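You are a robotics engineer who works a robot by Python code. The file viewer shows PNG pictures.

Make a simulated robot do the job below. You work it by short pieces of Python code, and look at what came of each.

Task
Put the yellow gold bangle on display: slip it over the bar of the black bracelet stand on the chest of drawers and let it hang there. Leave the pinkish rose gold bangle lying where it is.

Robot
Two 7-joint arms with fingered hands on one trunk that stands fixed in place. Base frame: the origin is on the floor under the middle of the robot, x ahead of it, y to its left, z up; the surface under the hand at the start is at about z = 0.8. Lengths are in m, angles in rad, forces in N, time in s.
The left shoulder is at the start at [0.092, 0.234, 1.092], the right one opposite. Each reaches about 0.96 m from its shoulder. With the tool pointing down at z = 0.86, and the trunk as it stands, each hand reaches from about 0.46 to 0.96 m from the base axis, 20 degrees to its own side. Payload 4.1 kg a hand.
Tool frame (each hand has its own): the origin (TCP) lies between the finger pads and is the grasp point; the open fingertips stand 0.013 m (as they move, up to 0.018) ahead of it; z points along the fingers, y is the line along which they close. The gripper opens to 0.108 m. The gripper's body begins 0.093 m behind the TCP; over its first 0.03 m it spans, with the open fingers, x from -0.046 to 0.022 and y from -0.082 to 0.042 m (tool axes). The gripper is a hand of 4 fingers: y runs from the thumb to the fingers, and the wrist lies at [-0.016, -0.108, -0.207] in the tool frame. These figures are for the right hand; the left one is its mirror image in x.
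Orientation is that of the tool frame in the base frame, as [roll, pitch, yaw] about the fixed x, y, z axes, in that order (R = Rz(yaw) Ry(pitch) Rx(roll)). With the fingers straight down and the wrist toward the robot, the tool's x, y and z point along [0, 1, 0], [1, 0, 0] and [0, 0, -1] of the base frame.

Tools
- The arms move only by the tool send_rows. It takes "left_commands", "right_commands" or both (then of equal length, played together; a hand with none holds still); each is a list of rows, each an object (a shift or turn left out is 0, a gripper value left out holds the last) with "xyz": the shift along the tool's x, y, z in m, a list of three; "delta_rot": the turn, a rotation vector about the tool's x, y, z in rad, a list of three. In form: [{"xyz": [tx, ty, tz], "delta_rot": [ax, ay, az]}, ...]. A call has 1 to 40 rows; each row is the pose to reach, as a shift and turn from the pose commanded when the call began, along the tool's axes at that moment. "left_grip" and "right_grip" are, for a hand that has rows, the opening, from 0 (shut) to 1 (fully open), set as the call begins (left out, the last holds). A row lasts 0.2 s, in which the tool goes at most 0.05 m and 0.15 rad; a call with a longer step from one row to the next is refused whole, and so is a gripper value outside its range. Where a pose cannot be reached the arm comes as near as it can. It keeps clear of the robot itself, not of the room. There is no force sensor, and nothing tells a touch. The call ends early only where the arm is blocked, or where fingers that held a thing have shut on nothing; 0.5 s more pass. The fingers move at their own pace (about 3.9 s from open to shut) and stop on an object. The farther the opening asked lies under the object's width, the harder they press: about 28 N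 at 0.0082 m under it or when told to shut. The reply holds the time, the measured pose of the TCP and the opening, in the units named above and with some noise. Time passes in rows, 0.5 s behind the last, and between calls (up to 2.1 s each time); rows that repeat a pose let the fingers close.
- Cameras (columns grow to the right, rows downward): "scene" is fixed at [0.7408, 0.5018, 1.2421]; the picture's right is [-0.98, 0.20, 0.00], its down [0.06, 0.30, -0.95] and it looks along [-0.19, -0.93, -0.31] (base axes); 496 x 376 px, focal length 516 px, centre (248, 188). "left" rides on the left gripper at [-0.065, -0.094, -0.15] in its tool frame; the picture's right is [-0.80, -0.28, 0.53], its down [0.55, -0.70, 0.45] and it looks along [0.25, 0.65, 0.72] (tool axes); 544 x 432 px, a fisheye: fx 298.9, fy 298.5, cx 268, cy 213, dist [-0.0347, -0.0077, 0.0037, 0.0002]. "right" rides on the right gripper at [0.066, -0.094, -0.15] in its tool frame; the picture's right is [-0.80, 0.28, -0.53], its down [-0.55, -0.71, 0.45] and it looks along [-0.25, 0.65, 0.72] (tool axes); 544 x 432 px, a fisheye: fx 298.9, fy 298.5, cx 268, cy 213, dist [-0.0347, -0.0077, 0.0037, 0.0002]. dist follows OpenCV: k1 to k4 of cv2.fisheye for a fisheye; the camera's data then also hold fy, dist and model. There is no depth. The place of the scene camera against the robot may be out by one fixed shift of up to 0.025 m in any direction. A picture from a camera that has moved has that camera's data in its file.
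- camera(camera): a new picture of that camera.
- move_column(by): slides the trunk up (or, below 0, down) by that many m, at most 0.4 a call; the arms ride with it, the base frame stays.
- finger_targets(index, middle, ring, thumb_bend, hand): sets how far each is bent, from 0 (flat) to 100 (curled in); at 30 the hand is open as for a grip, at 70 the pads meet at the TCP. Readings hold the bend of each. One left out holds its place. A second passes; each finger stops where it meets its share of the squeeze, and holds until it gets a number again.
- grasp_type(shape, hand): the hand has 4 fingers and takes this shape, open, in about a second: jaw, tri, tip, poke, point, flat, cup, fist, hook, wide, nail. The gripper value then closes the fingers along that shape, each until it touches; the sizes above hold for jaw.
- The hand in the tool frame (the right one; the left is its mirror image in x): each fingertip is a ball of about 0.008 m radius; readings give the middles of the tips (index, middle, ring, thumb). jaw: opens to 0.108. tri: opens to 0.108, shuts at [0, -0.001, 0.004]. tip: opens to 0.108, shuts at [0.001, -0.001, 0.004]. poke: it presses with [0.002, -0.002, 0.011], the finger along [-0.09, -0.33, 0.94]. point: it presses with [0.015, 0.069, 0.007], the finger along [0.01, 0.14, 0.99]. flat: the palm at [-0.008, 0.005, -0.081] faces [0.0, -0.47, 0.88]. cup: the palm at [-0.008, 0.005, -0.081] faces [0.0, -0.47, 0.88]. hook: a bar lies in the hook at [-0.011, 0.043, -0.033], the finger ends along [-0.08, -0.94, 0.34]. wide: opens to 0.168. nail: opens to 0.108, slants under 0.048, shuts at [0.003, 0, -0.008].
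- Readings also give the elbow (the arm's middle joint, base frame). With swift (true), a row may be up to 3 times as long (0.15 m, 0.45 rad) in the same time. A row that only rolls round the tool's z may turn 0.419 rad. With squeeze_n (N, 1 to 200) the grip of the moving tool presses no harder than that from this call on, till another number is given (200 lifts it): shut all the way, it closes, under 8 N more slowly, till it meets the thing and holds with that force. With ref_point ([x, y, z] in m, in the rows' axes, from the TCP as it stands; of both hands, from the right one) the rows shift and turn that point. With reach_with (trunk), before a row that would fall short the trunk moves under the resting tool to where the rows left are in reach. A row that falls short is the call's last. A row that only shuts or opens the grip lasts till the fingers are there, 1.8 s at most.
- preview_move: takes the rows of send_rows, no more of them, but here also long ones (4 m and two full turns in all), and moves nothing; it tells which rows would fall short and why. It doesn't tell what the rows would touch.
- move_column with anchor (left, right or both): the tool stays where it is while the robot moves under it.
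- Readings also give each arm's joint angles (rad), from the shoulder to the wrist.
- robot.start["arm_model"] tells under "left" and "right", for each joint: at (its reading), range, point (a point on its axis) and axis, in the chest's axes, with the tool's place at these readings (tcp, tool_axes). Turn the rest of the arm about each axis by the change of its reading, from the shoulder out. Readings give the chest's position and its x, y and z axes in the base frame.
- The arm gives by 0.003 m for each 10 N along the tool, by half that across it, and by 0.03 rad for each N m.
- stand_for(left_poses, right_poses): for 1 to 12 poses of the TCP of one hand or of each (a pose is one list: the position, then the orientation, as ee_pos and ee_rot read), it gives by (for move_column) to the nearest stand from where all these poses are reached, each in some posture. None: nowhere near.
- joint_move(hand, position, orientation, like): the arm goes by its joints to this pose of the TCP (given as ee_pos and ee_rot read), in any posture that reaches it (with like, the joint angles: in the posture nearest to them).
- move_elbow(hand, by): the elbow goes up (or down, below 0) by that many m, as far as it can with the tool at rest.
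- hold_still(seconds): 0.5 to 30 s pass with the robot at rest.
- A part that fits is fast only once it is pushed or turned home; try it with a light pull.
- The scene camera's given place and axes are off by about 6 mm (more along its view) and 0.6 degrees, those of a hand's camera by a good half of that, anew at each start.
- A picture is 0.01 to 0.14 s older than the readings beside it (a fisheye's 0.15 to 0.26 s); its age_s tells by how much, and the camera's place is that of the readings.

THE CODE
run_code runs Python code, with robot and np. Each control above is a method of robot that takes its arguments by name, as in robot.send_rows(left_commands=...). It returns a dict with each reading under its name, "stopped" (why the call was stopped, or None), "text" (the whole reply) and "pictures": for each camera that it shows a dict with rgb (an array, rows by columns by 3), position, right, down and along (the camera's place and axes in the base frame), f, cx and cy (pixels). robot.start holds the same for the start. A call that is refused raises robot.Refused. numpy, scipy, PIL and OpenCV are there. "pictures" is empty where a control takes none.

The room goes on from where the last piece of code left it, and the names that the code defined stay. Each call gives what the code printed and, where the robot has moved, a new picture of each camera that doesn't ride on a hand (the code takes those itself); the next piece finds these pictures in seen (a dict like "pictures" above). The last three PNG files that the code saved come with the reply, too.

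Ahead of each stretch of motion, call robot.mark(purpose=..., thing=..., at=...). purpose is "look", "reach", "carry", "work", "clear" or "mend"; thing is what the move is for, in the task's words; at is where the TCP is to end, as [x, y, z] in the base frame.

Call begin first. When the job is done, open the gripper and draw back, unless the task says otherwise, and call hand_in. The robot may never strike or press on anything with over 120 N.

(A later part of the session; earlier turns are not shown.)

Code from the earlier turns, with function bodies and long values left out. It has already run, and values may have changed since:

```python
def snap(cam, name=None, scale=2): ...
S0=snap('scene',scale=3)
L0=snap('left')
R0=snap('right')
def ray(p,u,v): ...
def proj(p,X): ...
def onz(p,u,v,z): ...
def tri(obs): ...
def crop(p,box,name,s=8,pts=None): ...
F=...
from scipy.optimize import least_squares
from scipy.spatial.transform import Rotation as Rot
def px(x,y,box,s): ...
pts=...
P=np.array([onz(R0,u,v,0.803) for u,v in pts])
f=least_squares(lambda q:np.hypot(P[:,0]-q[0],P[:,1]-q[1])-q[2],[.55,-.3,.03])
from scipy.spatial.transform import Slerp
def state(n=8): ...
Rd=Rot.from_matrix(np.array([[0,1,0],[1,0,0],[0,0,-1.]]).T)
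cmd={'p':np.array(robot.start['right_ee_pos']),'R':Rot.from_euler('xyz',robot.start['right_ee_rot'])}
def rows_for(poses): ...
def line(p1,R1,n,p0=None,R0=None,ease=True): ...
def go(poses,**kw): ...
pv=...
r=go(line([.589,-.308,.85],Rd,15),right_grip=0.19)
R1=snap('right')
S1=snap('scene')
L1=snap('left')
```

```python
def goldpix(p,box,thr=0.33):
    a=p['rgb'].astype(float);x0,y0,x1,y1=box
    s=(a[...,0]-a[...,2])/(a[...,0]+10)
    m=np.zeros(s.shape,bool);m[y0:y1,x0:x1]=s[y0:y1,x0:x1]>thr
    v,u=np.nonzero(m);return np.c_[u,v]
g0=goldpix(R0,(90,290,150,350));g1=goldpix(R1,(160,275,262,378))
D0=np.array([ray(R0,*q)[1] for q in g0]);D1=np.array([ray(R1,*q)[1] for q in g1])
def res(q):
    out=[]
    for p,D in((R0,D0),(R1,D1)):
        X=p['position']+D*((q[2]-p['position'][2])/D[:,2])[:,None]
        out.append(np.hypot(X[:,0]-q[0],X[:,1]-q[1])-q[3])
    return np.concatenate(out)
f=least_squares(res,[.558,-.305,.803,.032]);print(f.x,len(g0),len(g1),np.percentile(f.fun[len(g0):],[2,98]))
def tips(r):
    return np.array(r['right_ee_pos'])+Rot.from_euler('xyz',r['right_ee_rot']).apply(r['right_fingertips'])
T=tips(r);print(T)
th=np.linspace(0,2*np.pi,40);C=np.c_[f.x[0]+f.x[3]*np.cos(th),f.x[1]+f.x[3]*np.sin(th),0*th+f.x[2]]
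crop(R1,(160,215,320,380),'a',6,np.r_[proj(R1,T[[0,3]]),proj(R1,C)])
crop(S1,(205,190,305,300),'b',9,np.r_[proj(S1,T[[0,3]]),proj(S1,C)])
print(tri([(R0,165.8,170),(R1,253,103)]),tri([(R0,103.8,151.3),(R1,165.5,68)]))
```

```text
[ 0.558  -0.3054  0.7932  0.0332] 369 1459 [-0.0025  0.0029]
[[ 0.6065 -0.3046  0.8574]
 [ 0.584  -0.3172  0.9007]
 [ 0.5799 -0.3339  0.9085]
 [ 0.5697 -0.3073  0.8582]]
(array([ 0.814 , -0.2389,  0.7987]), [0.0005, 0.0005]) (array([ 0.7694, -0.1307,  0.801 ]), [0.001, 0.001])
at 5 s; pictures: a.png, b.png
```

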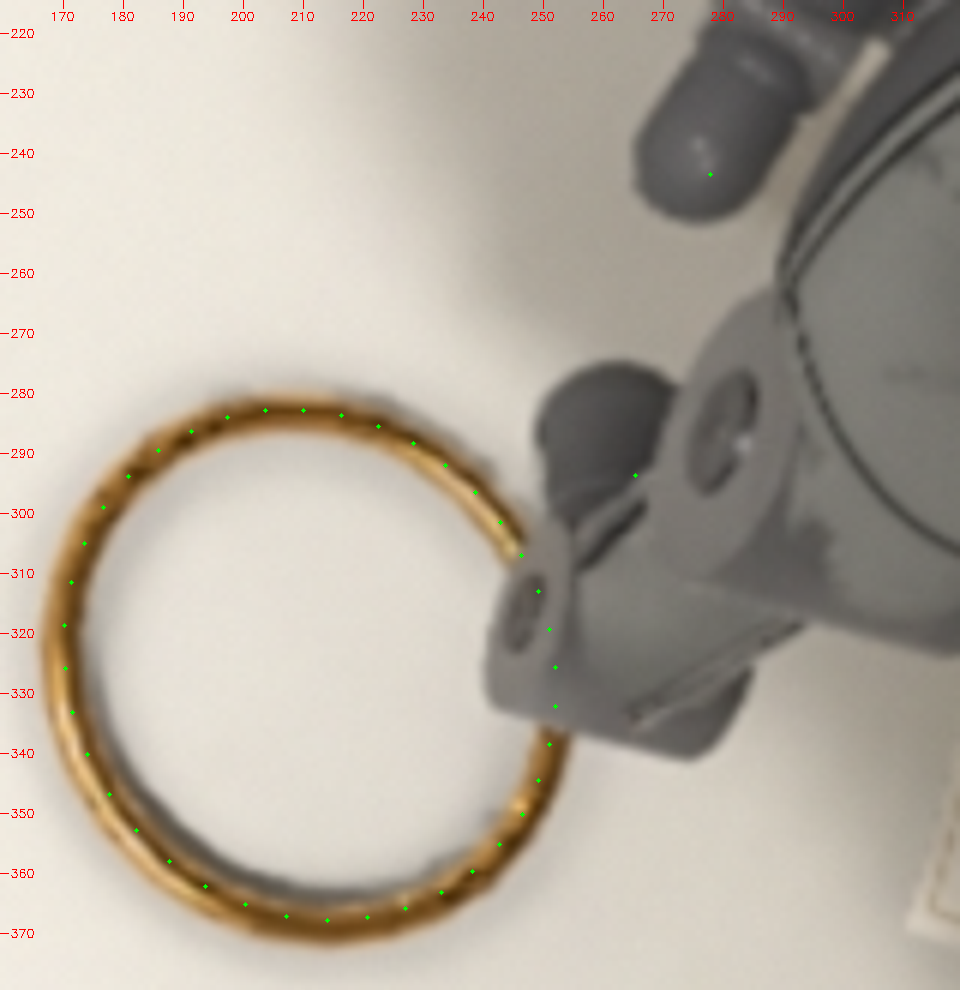

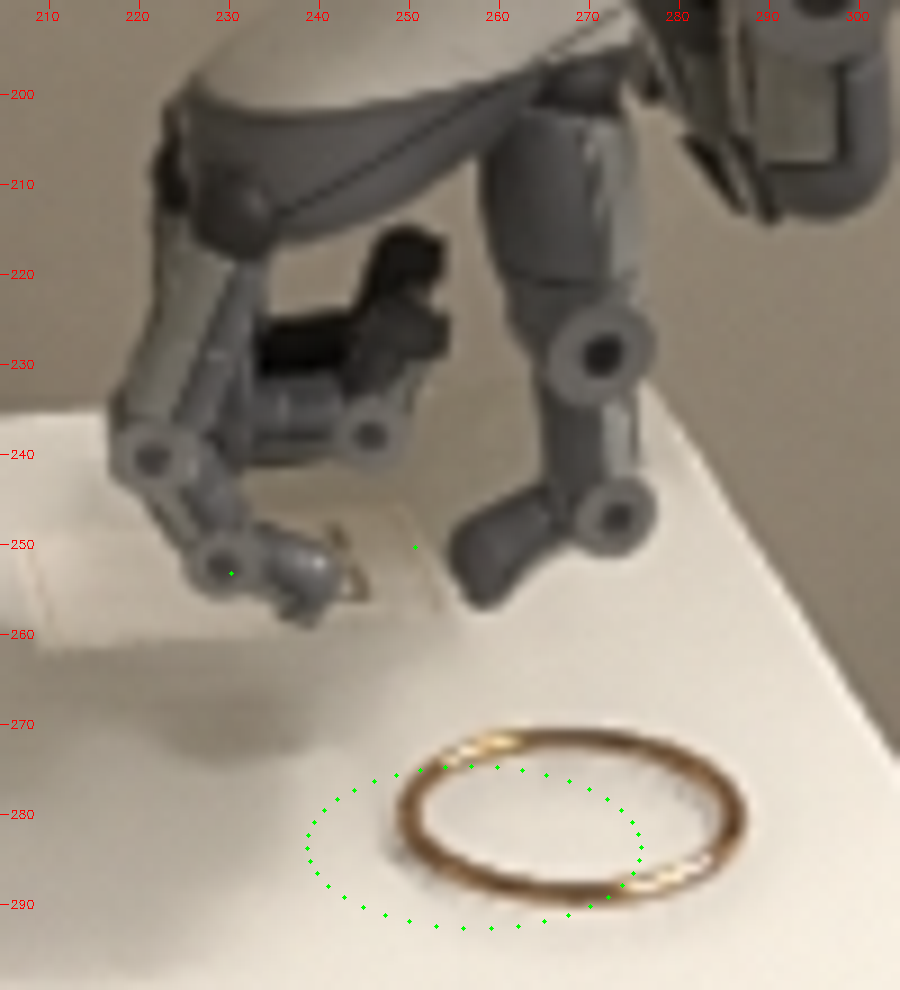

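```python
st=robot.start
TR0=tips(st);TL0=np.array(st['left_ee_pos'])+Rot.from_euler('xyz',st['left_ee_rot']).apply(st['left_fingertips']);TR1=T.copy()
for p,n in((R0,'R'),(R1,'R'),(L0,'L'),(L1,'L'),(S0,'S'),(S1,'S')):p['id']=n
known=[(R0,276.3,198.3,TR0[0]),(R0,295.8,211.8,TR0[1]),(R0,239,363,TR0[3]),(R1,276,241,TR1[0]),(R1,262,288,TR1[3]),
(L0,261,200.8,TL0[0]),(L0,243.5,213.5,TL0[1]),(L0,301,366,TL0[3]),
(S0,295.5,205.8,TL0[2]),(S0,421,191.3,TL0[3]),(S0,277.3,126.3,TR0[3]),(S0,207.7,132.3,TR0[0]),(S1,237.5,253.5,TR1[0]),(S1,259,251,TR1[3])]
c0=proj(R0,f.x[:3])[0];c1=proj(R1,f.x[:3])[0]
F['gold']=[(R0,*c0),(R1,*c1),(S0,268,280.1)]
F['rose']=[(R0,165.8,169.7),(L0,447.8,123.0),(S0,119,315.0),(R1,253.3,102.3)]
F['baseFR']=[(R0,103.8,149.0),(L0,421.5,163.5),(S0,149,348),(R1,165.8,65)]
F['baseFL']=[(R0,70.5,123.5),(L0,383.7,191),(R1,115,32.5)]
F['baseBL']=[(R0,111.5,91),(L0,351,151),(R1,168.5,11)]
F.pop('dish',None)
def corr(p,c):
    q=dict(p);M=np.c_[p['right'],p['down'],p['along']]
    q['position']=p['position']+M@c[:3];M2=M@Rot.from_rotvec(c[3:]).as_matrix()
    q['right'],q['down'],q['along']=M2.T;return q
def BA():
    names=list(F);x0=np.r_[np.zeros(18),np.concatenate([tri(F[k])[0] for k in names])]
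    def rs(x):
        c={'R':x[:6],'L':x[6:12],'S':x[12:18]}
        o=[x[:3]/.002,x[3:6]/.004,x[6:9]/.002,x[9:12]/.004,x[12:15]/.015,x[15:18]/.007]
        for p,u,v,X in known:o.append((proj(corr(p,c[p['id']]),X)[0]-[u,v])/1.0)
        for i,k in enumerate(names):
            for p,u,v in F[k]:o.append((proj(corr(p,c[p['id']]),x[18+3*i:21+3*i])[0]-[u,v])/0.6)
        o.append([(x[20+3*names.index('gold')]-x[20+3*names.index('rose')])/.0007])
        return np.concatenate(o)
    s=least_squares(rs,x0);sd=np.sqrt(np.diag(np.linalg.inv(s.jac.T@s.jac)))
    print(s.x[:18].reshape(3,6));print(np.round(s.fun,1))
    for i,k in enumerate(names):print(k,s.x[18+3*i:21+3*i],sd[18+3*i:21+3*i])
    return {'R':s.x[:6],'L':s.x[6:12],'S':s.x[12:18]},{k:s.x[18+3*i:21+3*i] for i,k in enumerate(names)}
CAL,PT=BA()
```

```text
[[ 0.0029  0.0013 -0.0003 -0.0026 -0.0101 -0.0046]
 [-0.0016 -0.0001  0.0012  0.0028 -0.003  -0.0002]
 [-0.014   0.0012  0.0164 -0.0006 -0.0014 -0.0052]]
[ 1.5  0.7 -0.2 -0.6 -2.5 -1.1 -0.8 -0.1  0.6  0.7 -0.8 -0.  -0.9  0.1
  1.1 -0.1 -0.2 -0.7  0.1 -1.  -0.9 -1.2  0.1 -1.8  0.2 -0.3  1.   2.6
  2.5  0.4  0.1  0.3 -1.4 -0.1  0.5 -0.2 -0.6  0.  -0.4  0.3  0.4 -0.3
  1.  -0.1  0.2 -0.4 -0.7  0.6 -0.3 -0.7 -0.2  0.  -0.8  0.7 -0.1 -0.7
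 -0.2 -0.1 -0.4  0.  -0.3 -0.4 -0.3  0.  -0.1  0.6 -0.3  0.5 -0.4  1.1
  0.8  0.7  1.7 -0.8 -1.   0.4 -0.4 -0.5  0.4  0.2 -0.1 -0.1  0.   0.3
  0.3  0.  -0.5  0.1  0.2  0.2 -0.7  0.  -0.7 -1.6  0.4  0.8 -0.1 -0.2
 -0.4]
tip [ 0.7322 -0.0903  0.9691] [0.0009 0.0009 0.0009]
back [ 0.872  -0.0907  0.9695] [0.0013 0.0011 0.001 ]
rose [ 0.8066 -0.2388  0.8014] [0.0012 0.0009 0.001 ]
baseFR [ 0.7618 -0.1321  0.809 ] [0.0011 0.0008 0.001 ]
baseFL [ 0.7611 -0.0471  0.8109] [0.0015 0.0011 0.0015]
baseBL [ 0.8802 -0.046   0.8104] [0.0022 0.0012 0.0018]
T [ 0.5456 -0.1044  0.8182] [0.0008 0.0009 0.0012]
gold [ 0.5538 -0.3053  0.8011] [0.0006 0.0006 0.0011]
at 5 s; pictures: none, as the robot has not moved
```

```python
robot.mark(purpose='reach',thing='yellow gold bangle',at=[0.587,-0.308,0.8005])
r=go(line([.587,-.308,.8005],Rd,7))
R2=snap('right');S2=snap('scene')
crop(R2,(160,215,320,390),'a',5);crop(S2,(205,210,305,310),'b',9)
```

```text
stopped None cmd [ 0.587  -0.308   0.8005] {'time': 7.0, 'right_ee_pos': [0.5849, -0.3074, 0.802], 'right_ee_rot': [-3.141, -0.001, 1.57], 'right_finger_gap': 0.0189, 'right_shape': 'nail', 'right_bend': [71.0, 93.0, 95.0, 28.0], 'right_fingertips': [[0.0023, 0.0186, -0.0075], [-0.0103, -0.0039, -0.0508], [-0.027, -0.008, -0.0586], [-0.0004, -0.0182, -0.0083]], 'right_joint angles': [0.55, 1.161, -0.689, 2.258, 0.674, -1.351, 1.1], 'right_elbow': [0.2406, -0.5644, 0.9553], "right joints allow a turn about the tool's z of": [1.745, -4.014], 'chest position': [0.0042, -0.0013, 1.0734]}
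at 7 s; pictures: scene, scene.png, a.png, b.png
```

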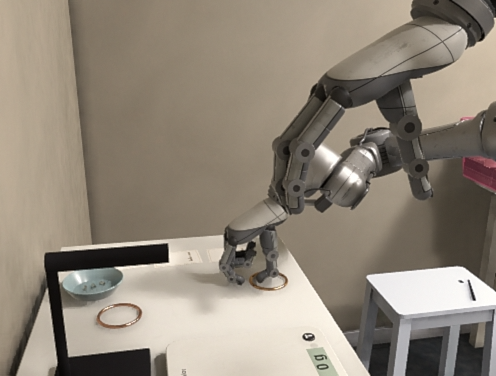

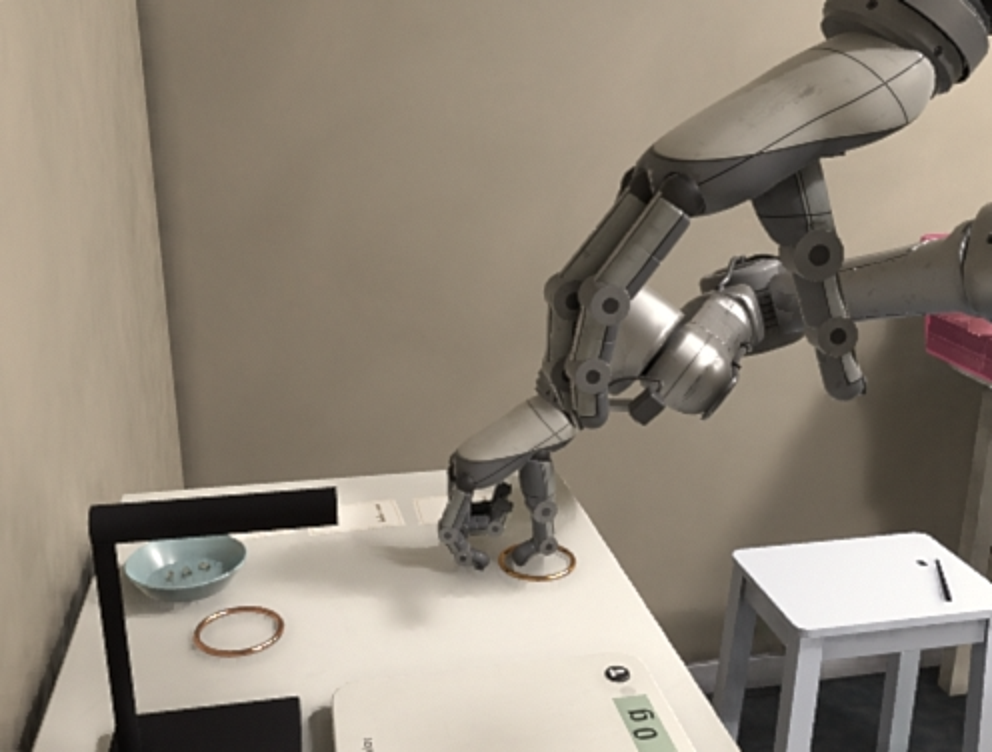

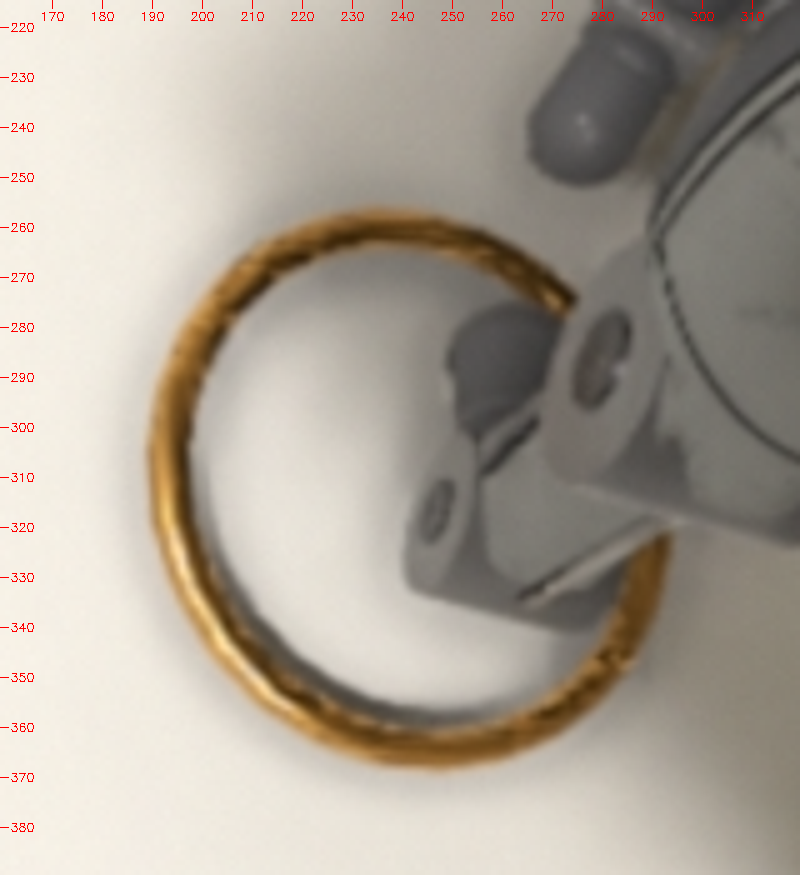

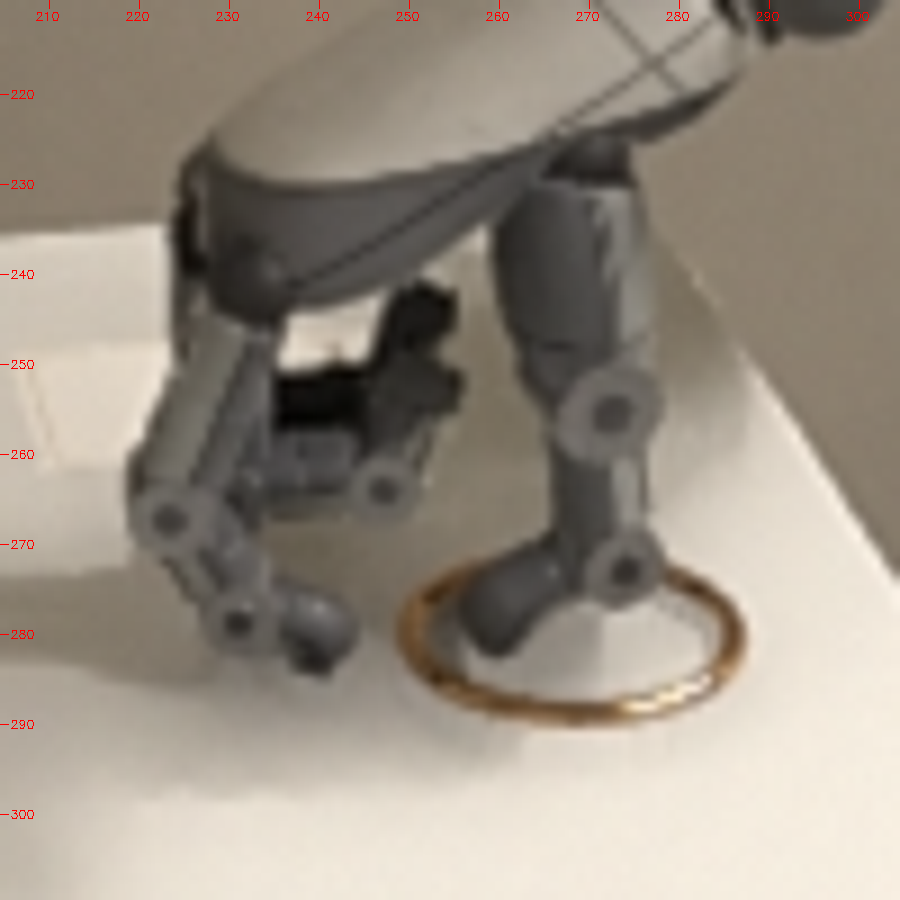

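```python
ps=np.array([robot.camera(camera='right')['pictures']['right']['position'] for _ in range(8)]);print(ps.mean(0),ps.std(0),R1['position'],R2['position'])
R2['id']='R';S2['id']='S';TR2=tips(r)
g2=goldpix(R2,(180,250,300,375),.4)
def fitflat(views):
    V=[(p,np.array([ray(p,*q)[1] for q in g])) for p,g in views]
    def res(q):
        out=[]
        for p,D in V:
            X=p['position']+D*((q[2]-p['position'][2])/D[:,2])[:,None]
            out.append((np.hypot(X[:,0]-q[0],X[:,1]-q[1])-q[3])/(p['position'][2]-q[2]))
        return np.concatenate(out)
    return least_squares(res,[.558,-.305,.803,.032],loss='soft_l1',f_scale=.02).x
cR=lambda p:corr(p,CAL['R']);cS=lambda p:corr(p,CAL['S']);cL=lambda p:corr(p,CAL['L'])
print(fitflat([(cR(R0),g0),(cR(R1),g1),(cR(R2),g2)]),fitflat([(cR(R0),g0),(cR(R2),g2)]),fitflat([(cR(R1),g1),(cR(R2),g2)]))
print(proj(cS(S2),TR2[[0,3]]))
```

```text
[ 0.4931 -0.2414  0.9512] [0. 0. 0.] [ 0.4941 -0.241   1.0016] [ 0.4931 -0.2414  0.9512]
[ 0.5543 -0.3051  0.8009  0.0318] [ 0.5556 -0.306   0.7985  0.0321] [ 0.5531 -0.304   0.804   0.0312]
[[240.1775 278.3008]
 [260.5485 275.2654]]
at 7 s; pictures: none, as the robot has not moved
```

```python
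robot.mark(purpose='reach',thing='yellow gold bangle',at=[0.587,-0.308,0.7985])
r=go(line([.587,-.308,.7985],Rd,1))
R3=snap('right');print(R3['position'],R3['along'],R2['along'])
crop(R3,(160,215,320,390),'a',5)
```

```text
stopped None cmd [ 0.587  -0.308   0.7985] {'time': 7.6, 'right_ee_pos': [0.5859, -0.3054, 0.8003], 'right_ee_rot': [3.141, -0.001, 1.57], 'right_finger_gap': 0.0206, 'right_shape': 'nail', 'right_bend': [71.0, 93.0, 95.0, 29.0], 'right_fingertips': [[0.0025, 0.0183, -0.0074], [-0.0103, -0.0039, -0.0508], [-0.027, -0.008, -0.0586], [0.0012, -0.0179, -0.0088]], 'right_joint angles': [0.548, 1.157, -0.691, 2.258, 0.668, -1.349, 1.1], 'right_elbow': [0.2404, -0.5674, 0.9528], "right joints allow a turn about the tool's z of": [1.745, -4.014], 'chest position': [0.0038, -0.0011, 1.0735]}
[ 0.4916 -0.241   0.9514] [ 0.6502 -0.246  -0.7189] [ 0.6469 -0.2488 -0.7208]
at 8 s; pictures: scene, right.png, a.png
```

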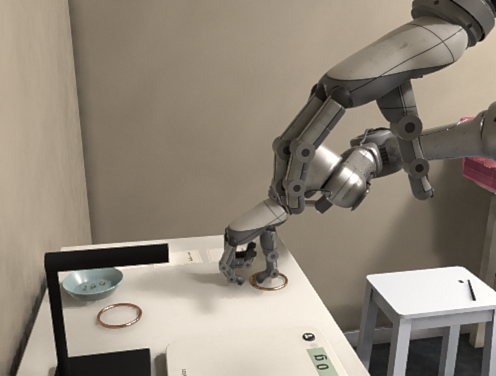

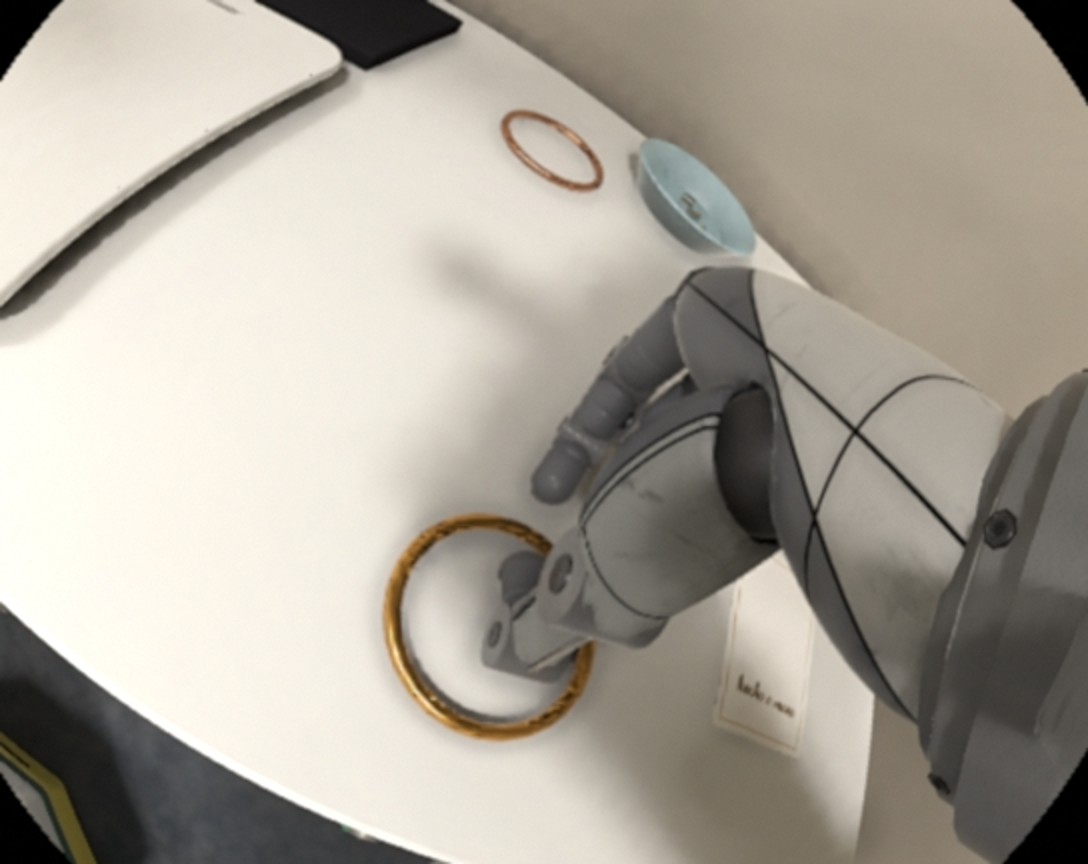

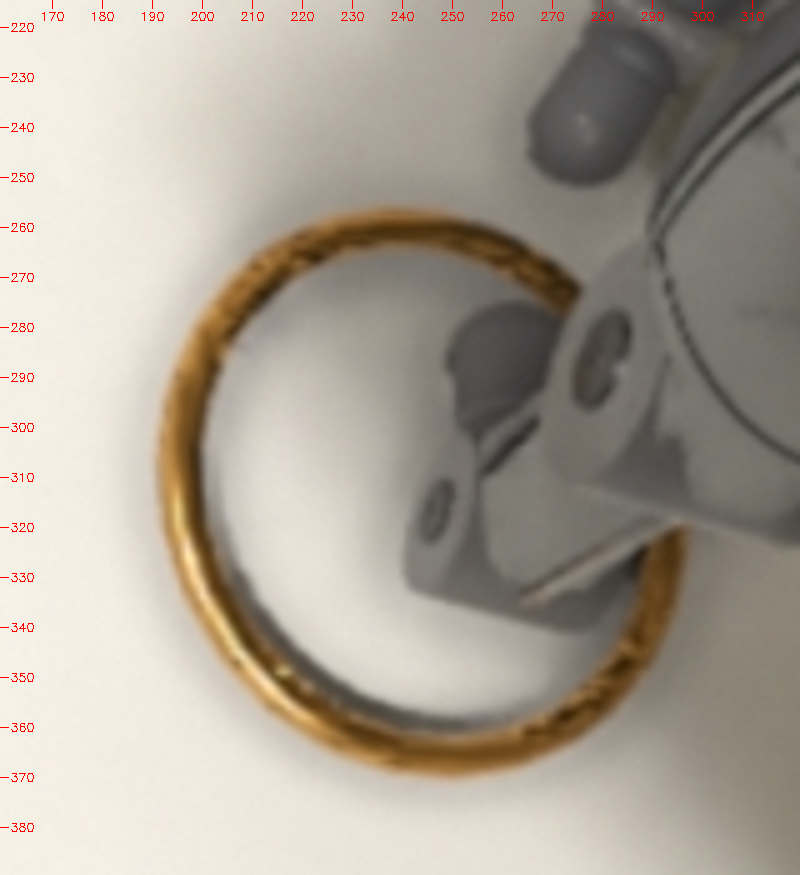

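```python
r=go([(cmd['p'],Rd)],right_grip=0.0,squeeze_n=5)
R4=snap('right');S4=snap('scene')
crop(R4,(160,215,320,390),'a',5);crop(S4,(205,210,305,310),'b',9)
```

```text
stopped None cmd [ 0.587  -0.308   0.7985] {'time': 9.1, 'right_ee_pos': [0.5862, -0.3053, 0.8001], 'right_ee_rot': [3.141, -0.003, 1.569], 'right_finger_gap': 0.0, 'right_shape': 'nail', 'right_bend': [73.0, 95.0, 96.0, 28.0], 'right_fingertips': [[0.003, 0.008, -0.0088], [-0.0096, -0.0038, -0.0539], [-0.0269, -0.0073, -0.0621], [0.0024, -0.0072, -0.0086]], 'right_joint angles': [0.548, 1.157, -0.691, 2.257, 0.668, -1.349, 1.1], 'right_elbow': [0.2404, -0.5674, 0.9528], "right joints allow a turn about the tool's z of": [1.745, -4.014], 'chest position': [0.004, -0.0012, 1.0734]}
at 9 s; pictures: scene, scene.png, a.png, b.png
```

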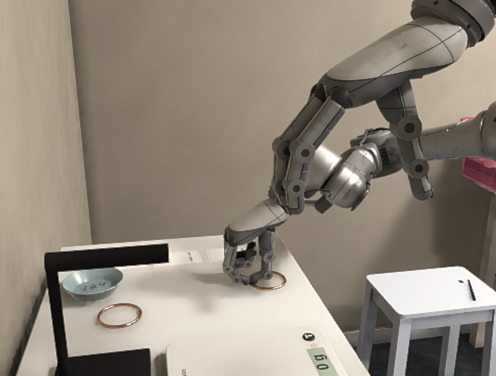

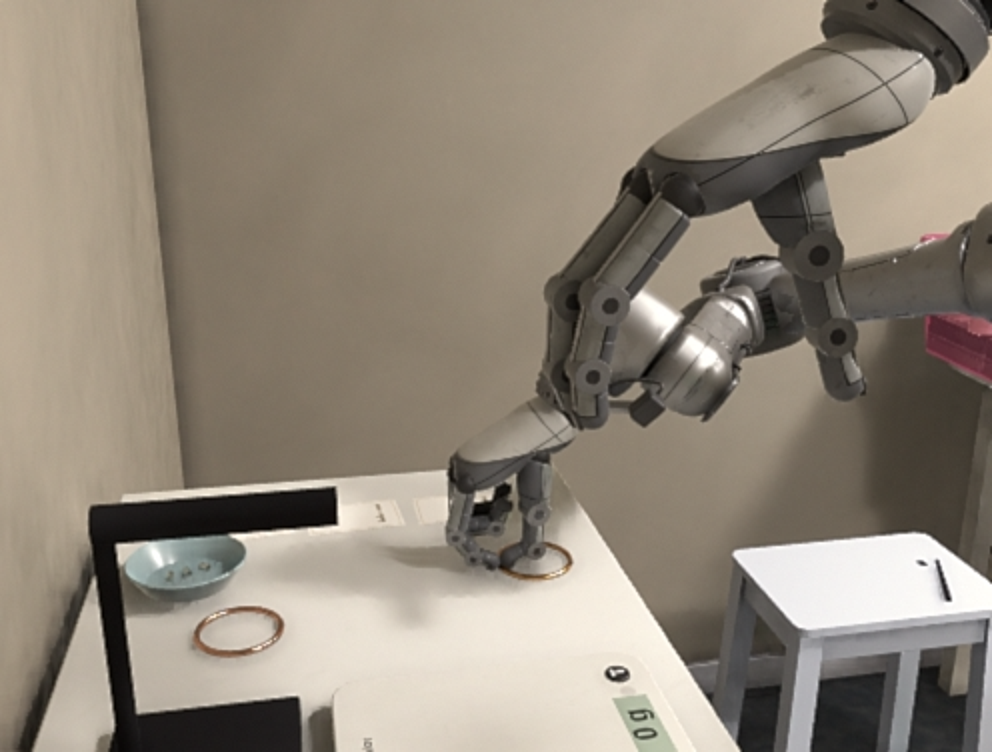

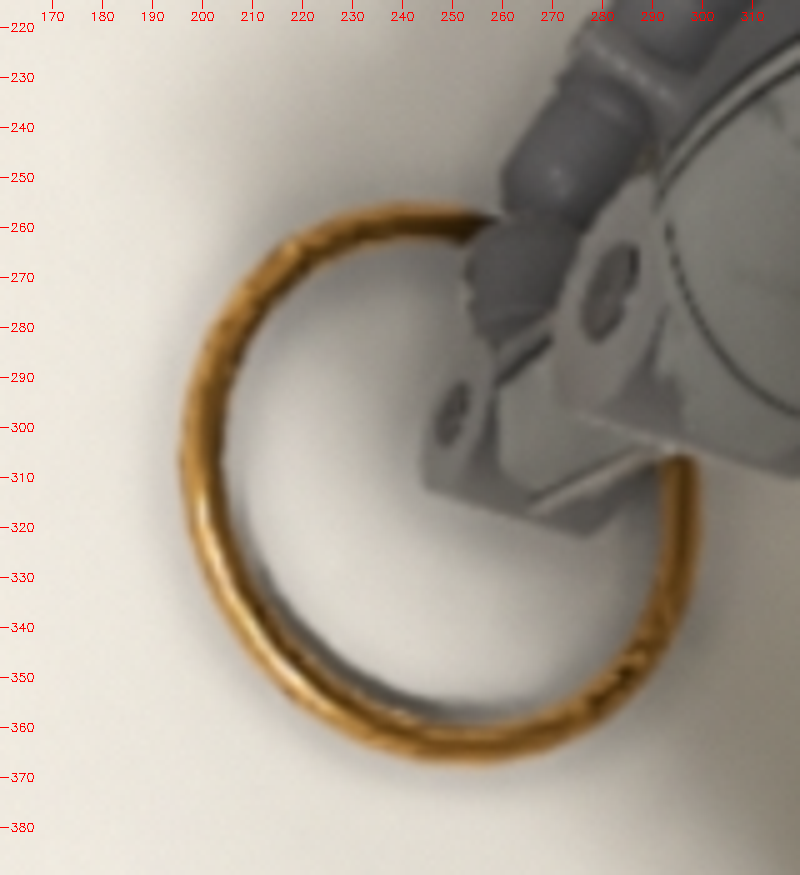

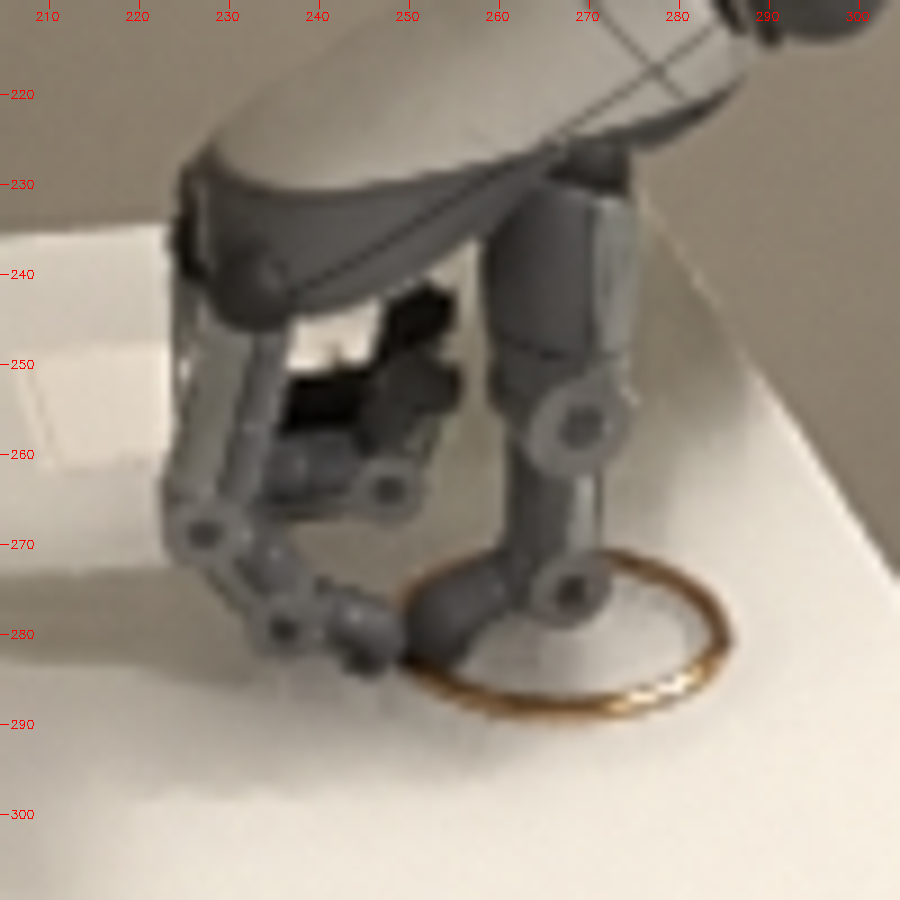

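```python
robot.mark(purpose='carry',thing='yellow gold bangle',at=[0.585,-0.308,0.8265])
r=go(line([.585,-.308,.8265],Rd,4,ease=False))
R5=snap('right');S5=snap('scene')
crop(R5,(160,215,320,390),'a',5);crop(S5,(205,200,305,300),'b',9)
```

```text
stopped None cmd [ 0.585  -0.308   0.8265] {'time': 10.2, 'right_ee_pos': [0.583, -0.3055, 0.8265], 'right_ee_rot': [-3.141, -0.001, 1.569], 'right_finger_gap': 0.0, 'right_shape': 'nail', 'right_bend': [73.0, 100.0, 100.0, 27.0], 'right_fingertips': [[0.003, 0.008, -0.0088], [-0.0095, -0.0025, -0.0607], [-0.0266, -0.006, -0.0693], [0.0018, -0.0071, -0.0072]], 'right_joint angles': [0.581, 1.185, -0.66, 2.29, 0.731, -1.388, 1.103], 'right_elbow': [0.2443, -0.5699, 0.9684], "right joints allow a turn about the tool's z of": [1.745, -4.014], 'chest position': [0.0041, -0.0013, 1.0734]}
at 10 s; pictures: scene, scene.png, a.png, b.png
```

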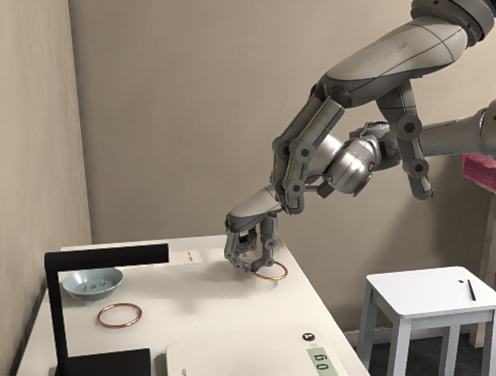

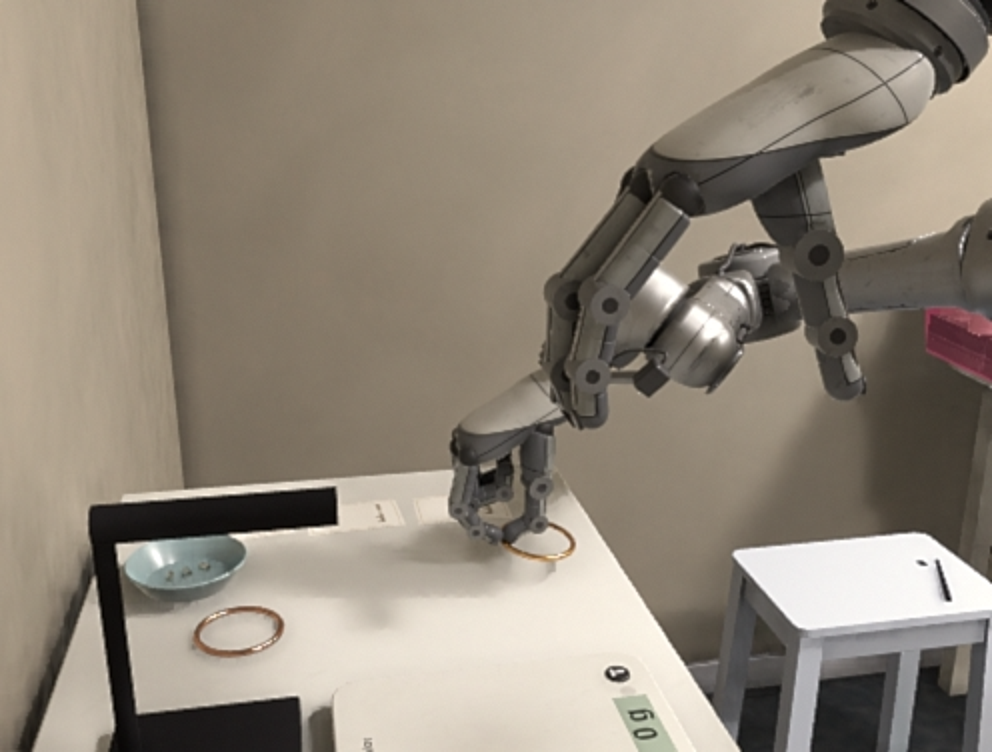

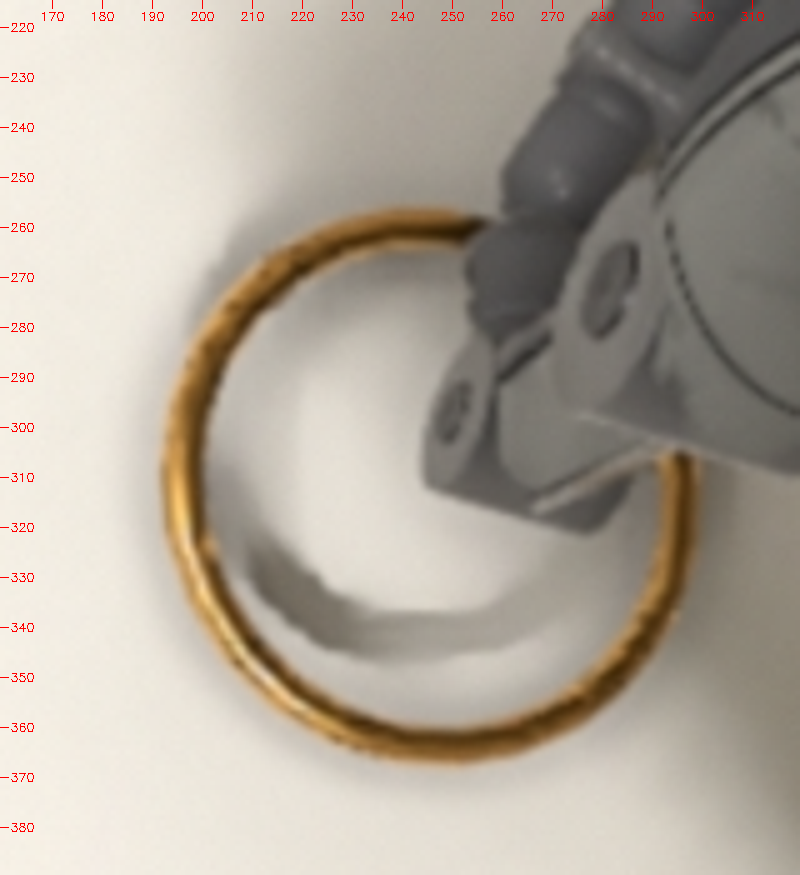

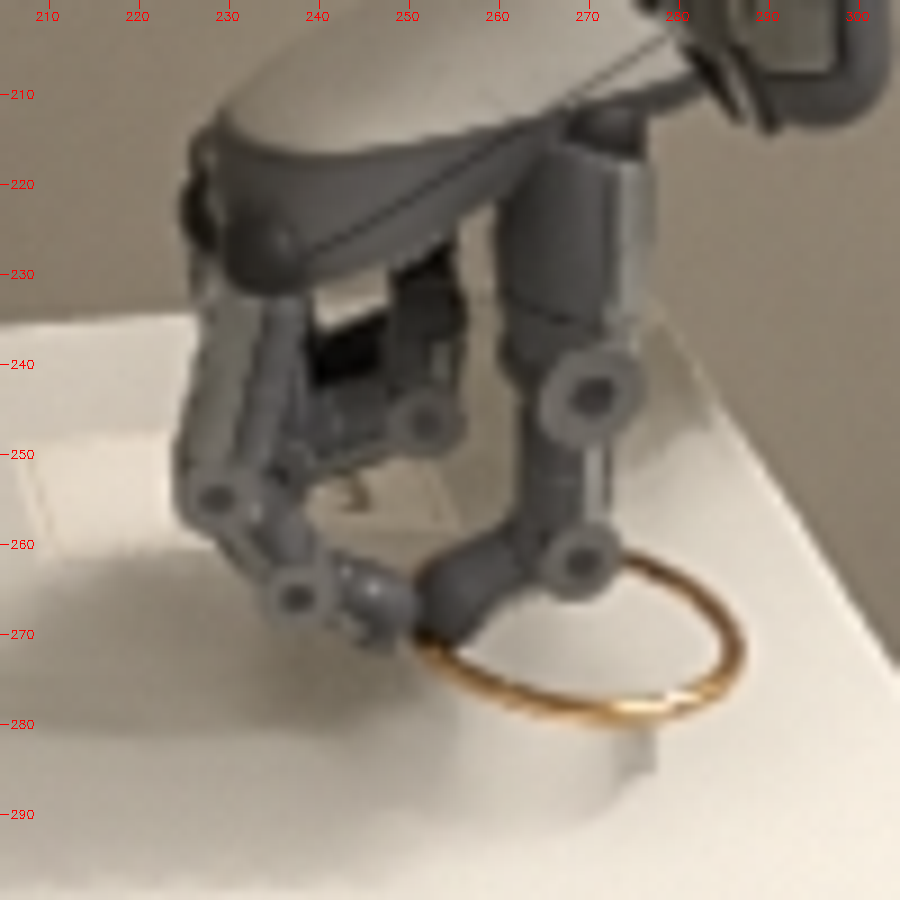

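```python
def toolpose(p):
    # nominal tool pose from the right camera's given pose
    Mc=np.array([[-0.7982,0.283,-0.5317],[-0.5483,-0.7069,0.4469],[-0.2494,0.6483,0.7194]]).T
    M=np.c_[p['right'],p['down'],p['along']];R=Rot.from_matrix(M@np.linalg.inv(Mc))
    return p['position']-R.apply([0.0653,-0.094,-0.1502]),R
from scipy.spatial import cKDTree
tt=np.linspace(0,2*np.pi,1440)
def ringpts(q,rad=.0318):
    Rr=Rot.from_euler('xy',q[3:5]);return q[:3]+Rr.apply(np.c_[rad*np.sin(tt),rad*np.cos(tt),0*tt])
def fitring(views,tp,tR,q0):
    def res(q):
        X=tp+tR.apply(ringpts(q));o=[]
        for p,g in views:
            o.append(cKDTree(proj(p,X)).query(g)[0]/np.sqrt(len(g))*10)
        o.append((np.min(np.linalg.norm(ringpts(q)-[.0025,0,-.001],axis=1)))/.001*np.ones(1))
        return np.concatenate(o)
    s=least_squares(res,q0,diff_step=None,x_scale=[.01,.01,.01,.3,.3],jac=lambda q:np.array([(res(q+d)-res(q-d))/(2*d.sum()) for d in np.diag([2e-4]*3+[5e-3]*2)]).T)
    return s.x,s.cost
R6=snap('right');S6=snap('scene')
for a,b in((R5,S5),(R6,S6)):
    tp,tR=toolpose(a)
    q,c=fitring([(cR(a),goldpix(a,(180,240,310,380),.42))],tp,tR,np.array([0.002,-.031,.006,-.2,0]));print(tp,q[:3],np.degrees(q[3:]),c)
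X=tp+tR.apply(ringpts(q))[::40]
crop(R6,(160,215,320,390),'a',5,proj(cR(R6),X));crop(S6,(205,200,305,300),'b',9,proj(cS(S6),X))
```

```text
[ 0.5836 -0.3069  0.8267] [-0.0015 -0.0303  0.0021] [-6.7568 -3.7778] 187.37908764717298
[ 0.5836 -0.3069  0.8267] [-0.0015 -0.0303  0.0021] [-6.819  -3.7962] 187.93881367708573
at 10 s; pictures: scene.png, a.png, b.png
```

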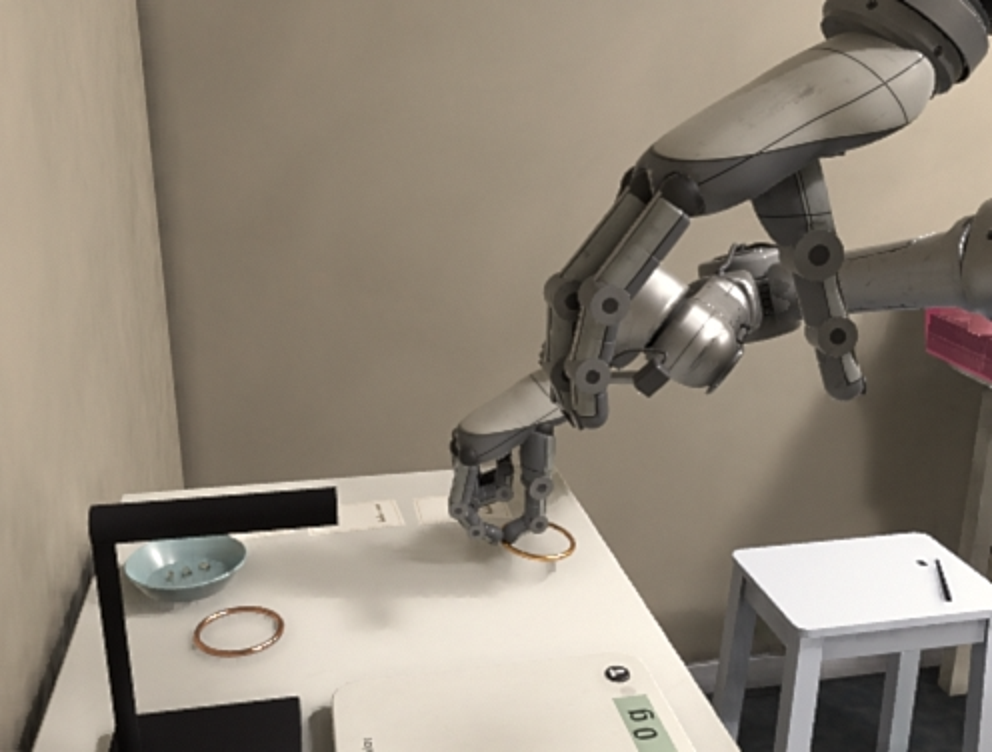

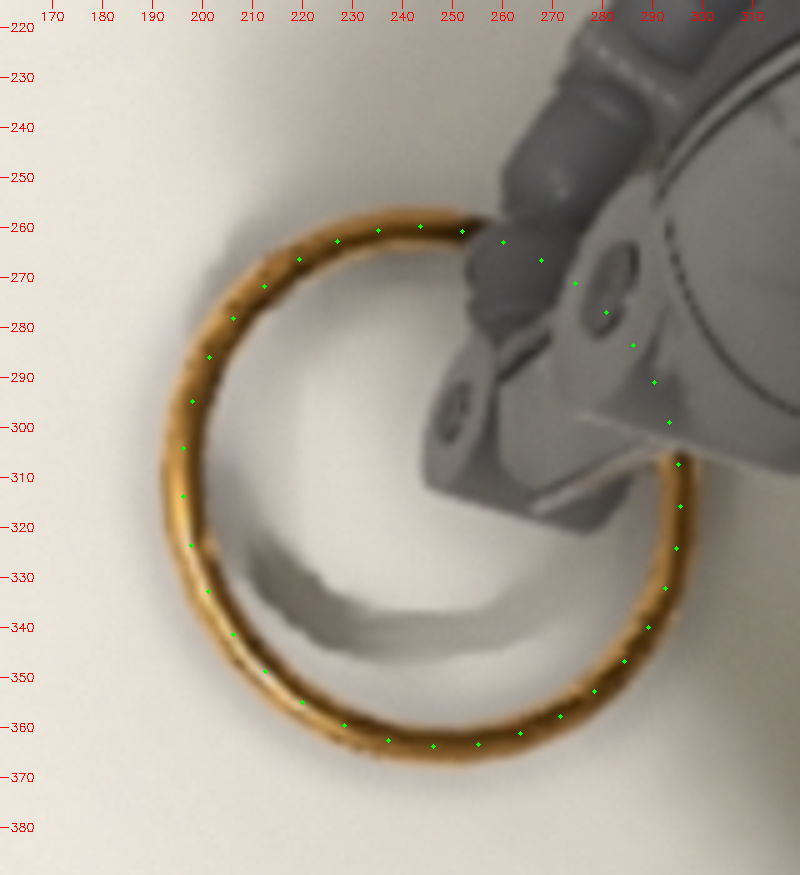

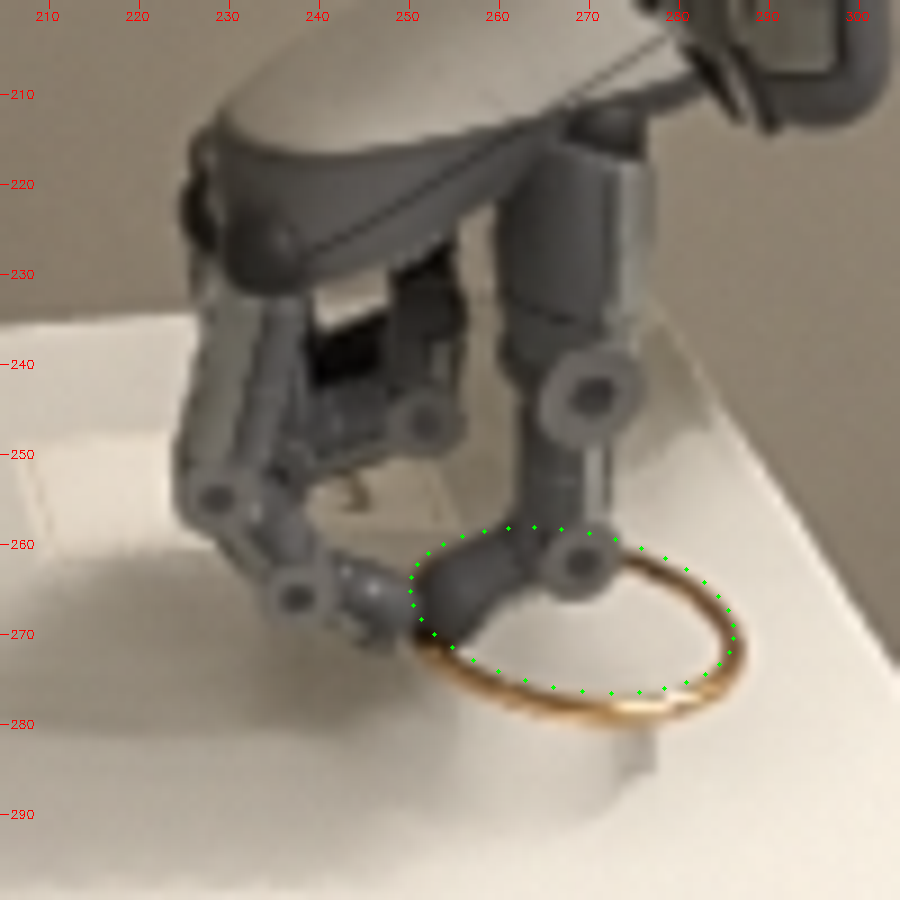

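```python
def Rp(deg): return Rot.from_euler('y',-deg,degrees=True)*Rd
print(Rp(50).as_matrix())
def bez(P,n,a0,a1,pw=1):
    P=np.array(P,float);out=[]
    for i in range(1,n+1):
        t=i/n;t=t*t*(3-2*t)
        out.append(((1-t)**3*P[0]+3*(1-t)**2*t*P[1]+3*(1-t)*t*t*P[2]+t**3*P[3],Rp(a0+(a1-a0)*t**pw)))
    return out
path=bez([cmd['p'],[.60,-.308,.93],[.665,-.11,1.0],[.718,-.090,1.003]],20,0,50,1.4)
pv=robot.preview_move(right_commands=rows_for(path+[([.77,-.09,1.003],Rp(50)),([.81,-.09,1.003],Rp(50)),([.81,-.09,1.05],Rp(25))]));print(pv['text'])
# bar diameter
for p,a,b in((cS(S0),(160,243.2),(160,262.5)),):
    print([ (lambda o,d:o+d*(-.0905-o[1])/d[1])(*ray(p,*x)) for x in (a,b)], np.arccos(ray(p,*a)[1]@ray(p,*b)[1])*np.linalg.norm(PT['tip']-p['position']))
```

```text
[[ 0.      0.6428  0.766 ]
 [ 1.      0.      0.    ]
 [ 0.      0.766  -0.6428]]
every row is in reach
right fingertips at the last pose, as now bent (base frame): [[0.812, -0.086, 1.061], [0.78, -0.098, 1.104], [0.773, -0.116, 1.11], [0.798, -0.087, 1.054]]
[array([ 0.741 , -0.0905,  0.982 ]), array([ 0.7422, -0.0905,  0.9567])] 0.0229870426078036
at 10 s; pictures: scene
```

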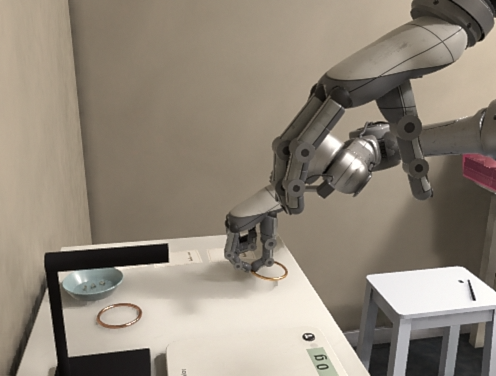

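```python
robot.mark(purpose='carry',thing='yellow gold bangle',at=[0.718,-0.090,1.003])
r=go(path)
R7=snap('right');S7=snap('scene');L7=snap('left')
crop(S7,(120,170,260,300),'b',7);R7=snap('right');L7=snap('left')
```

```text
stopped None cmd [ 0.718 -0.09   1.003] {'time': 15.1, 'right_ee_pos': [0.7162, -0.0893, 1.0027], 'right_ee_rot': [2.267, 0.0, 1.569], 'right_finger_gap': 0.0, 'right_shape': 'nail', 'right_bend': [73.0, 100.0, 100.0, 27.0], 'right_fingertips': [[0.0028, 0.0081, -0.007], [-0.0095, -0.0025, -0.0607], [-0.0266, -0.006, -0.0693], [0.0018, -0.0071, -0.0072]], 'right_joint angles': [0.986, 0.7, -1.016, 2.046, -0.262, -1.429, 1.379], 'right_elbow': [0.3988, -0.4109, 0.9397], "right joints allow a turn about the tool's z of": [1.222, -1.92], 'chest position': [0.0052, 0.0001, 1.0737]}
at 15 s; pictures: scene, b.png, right.png, left.png
```

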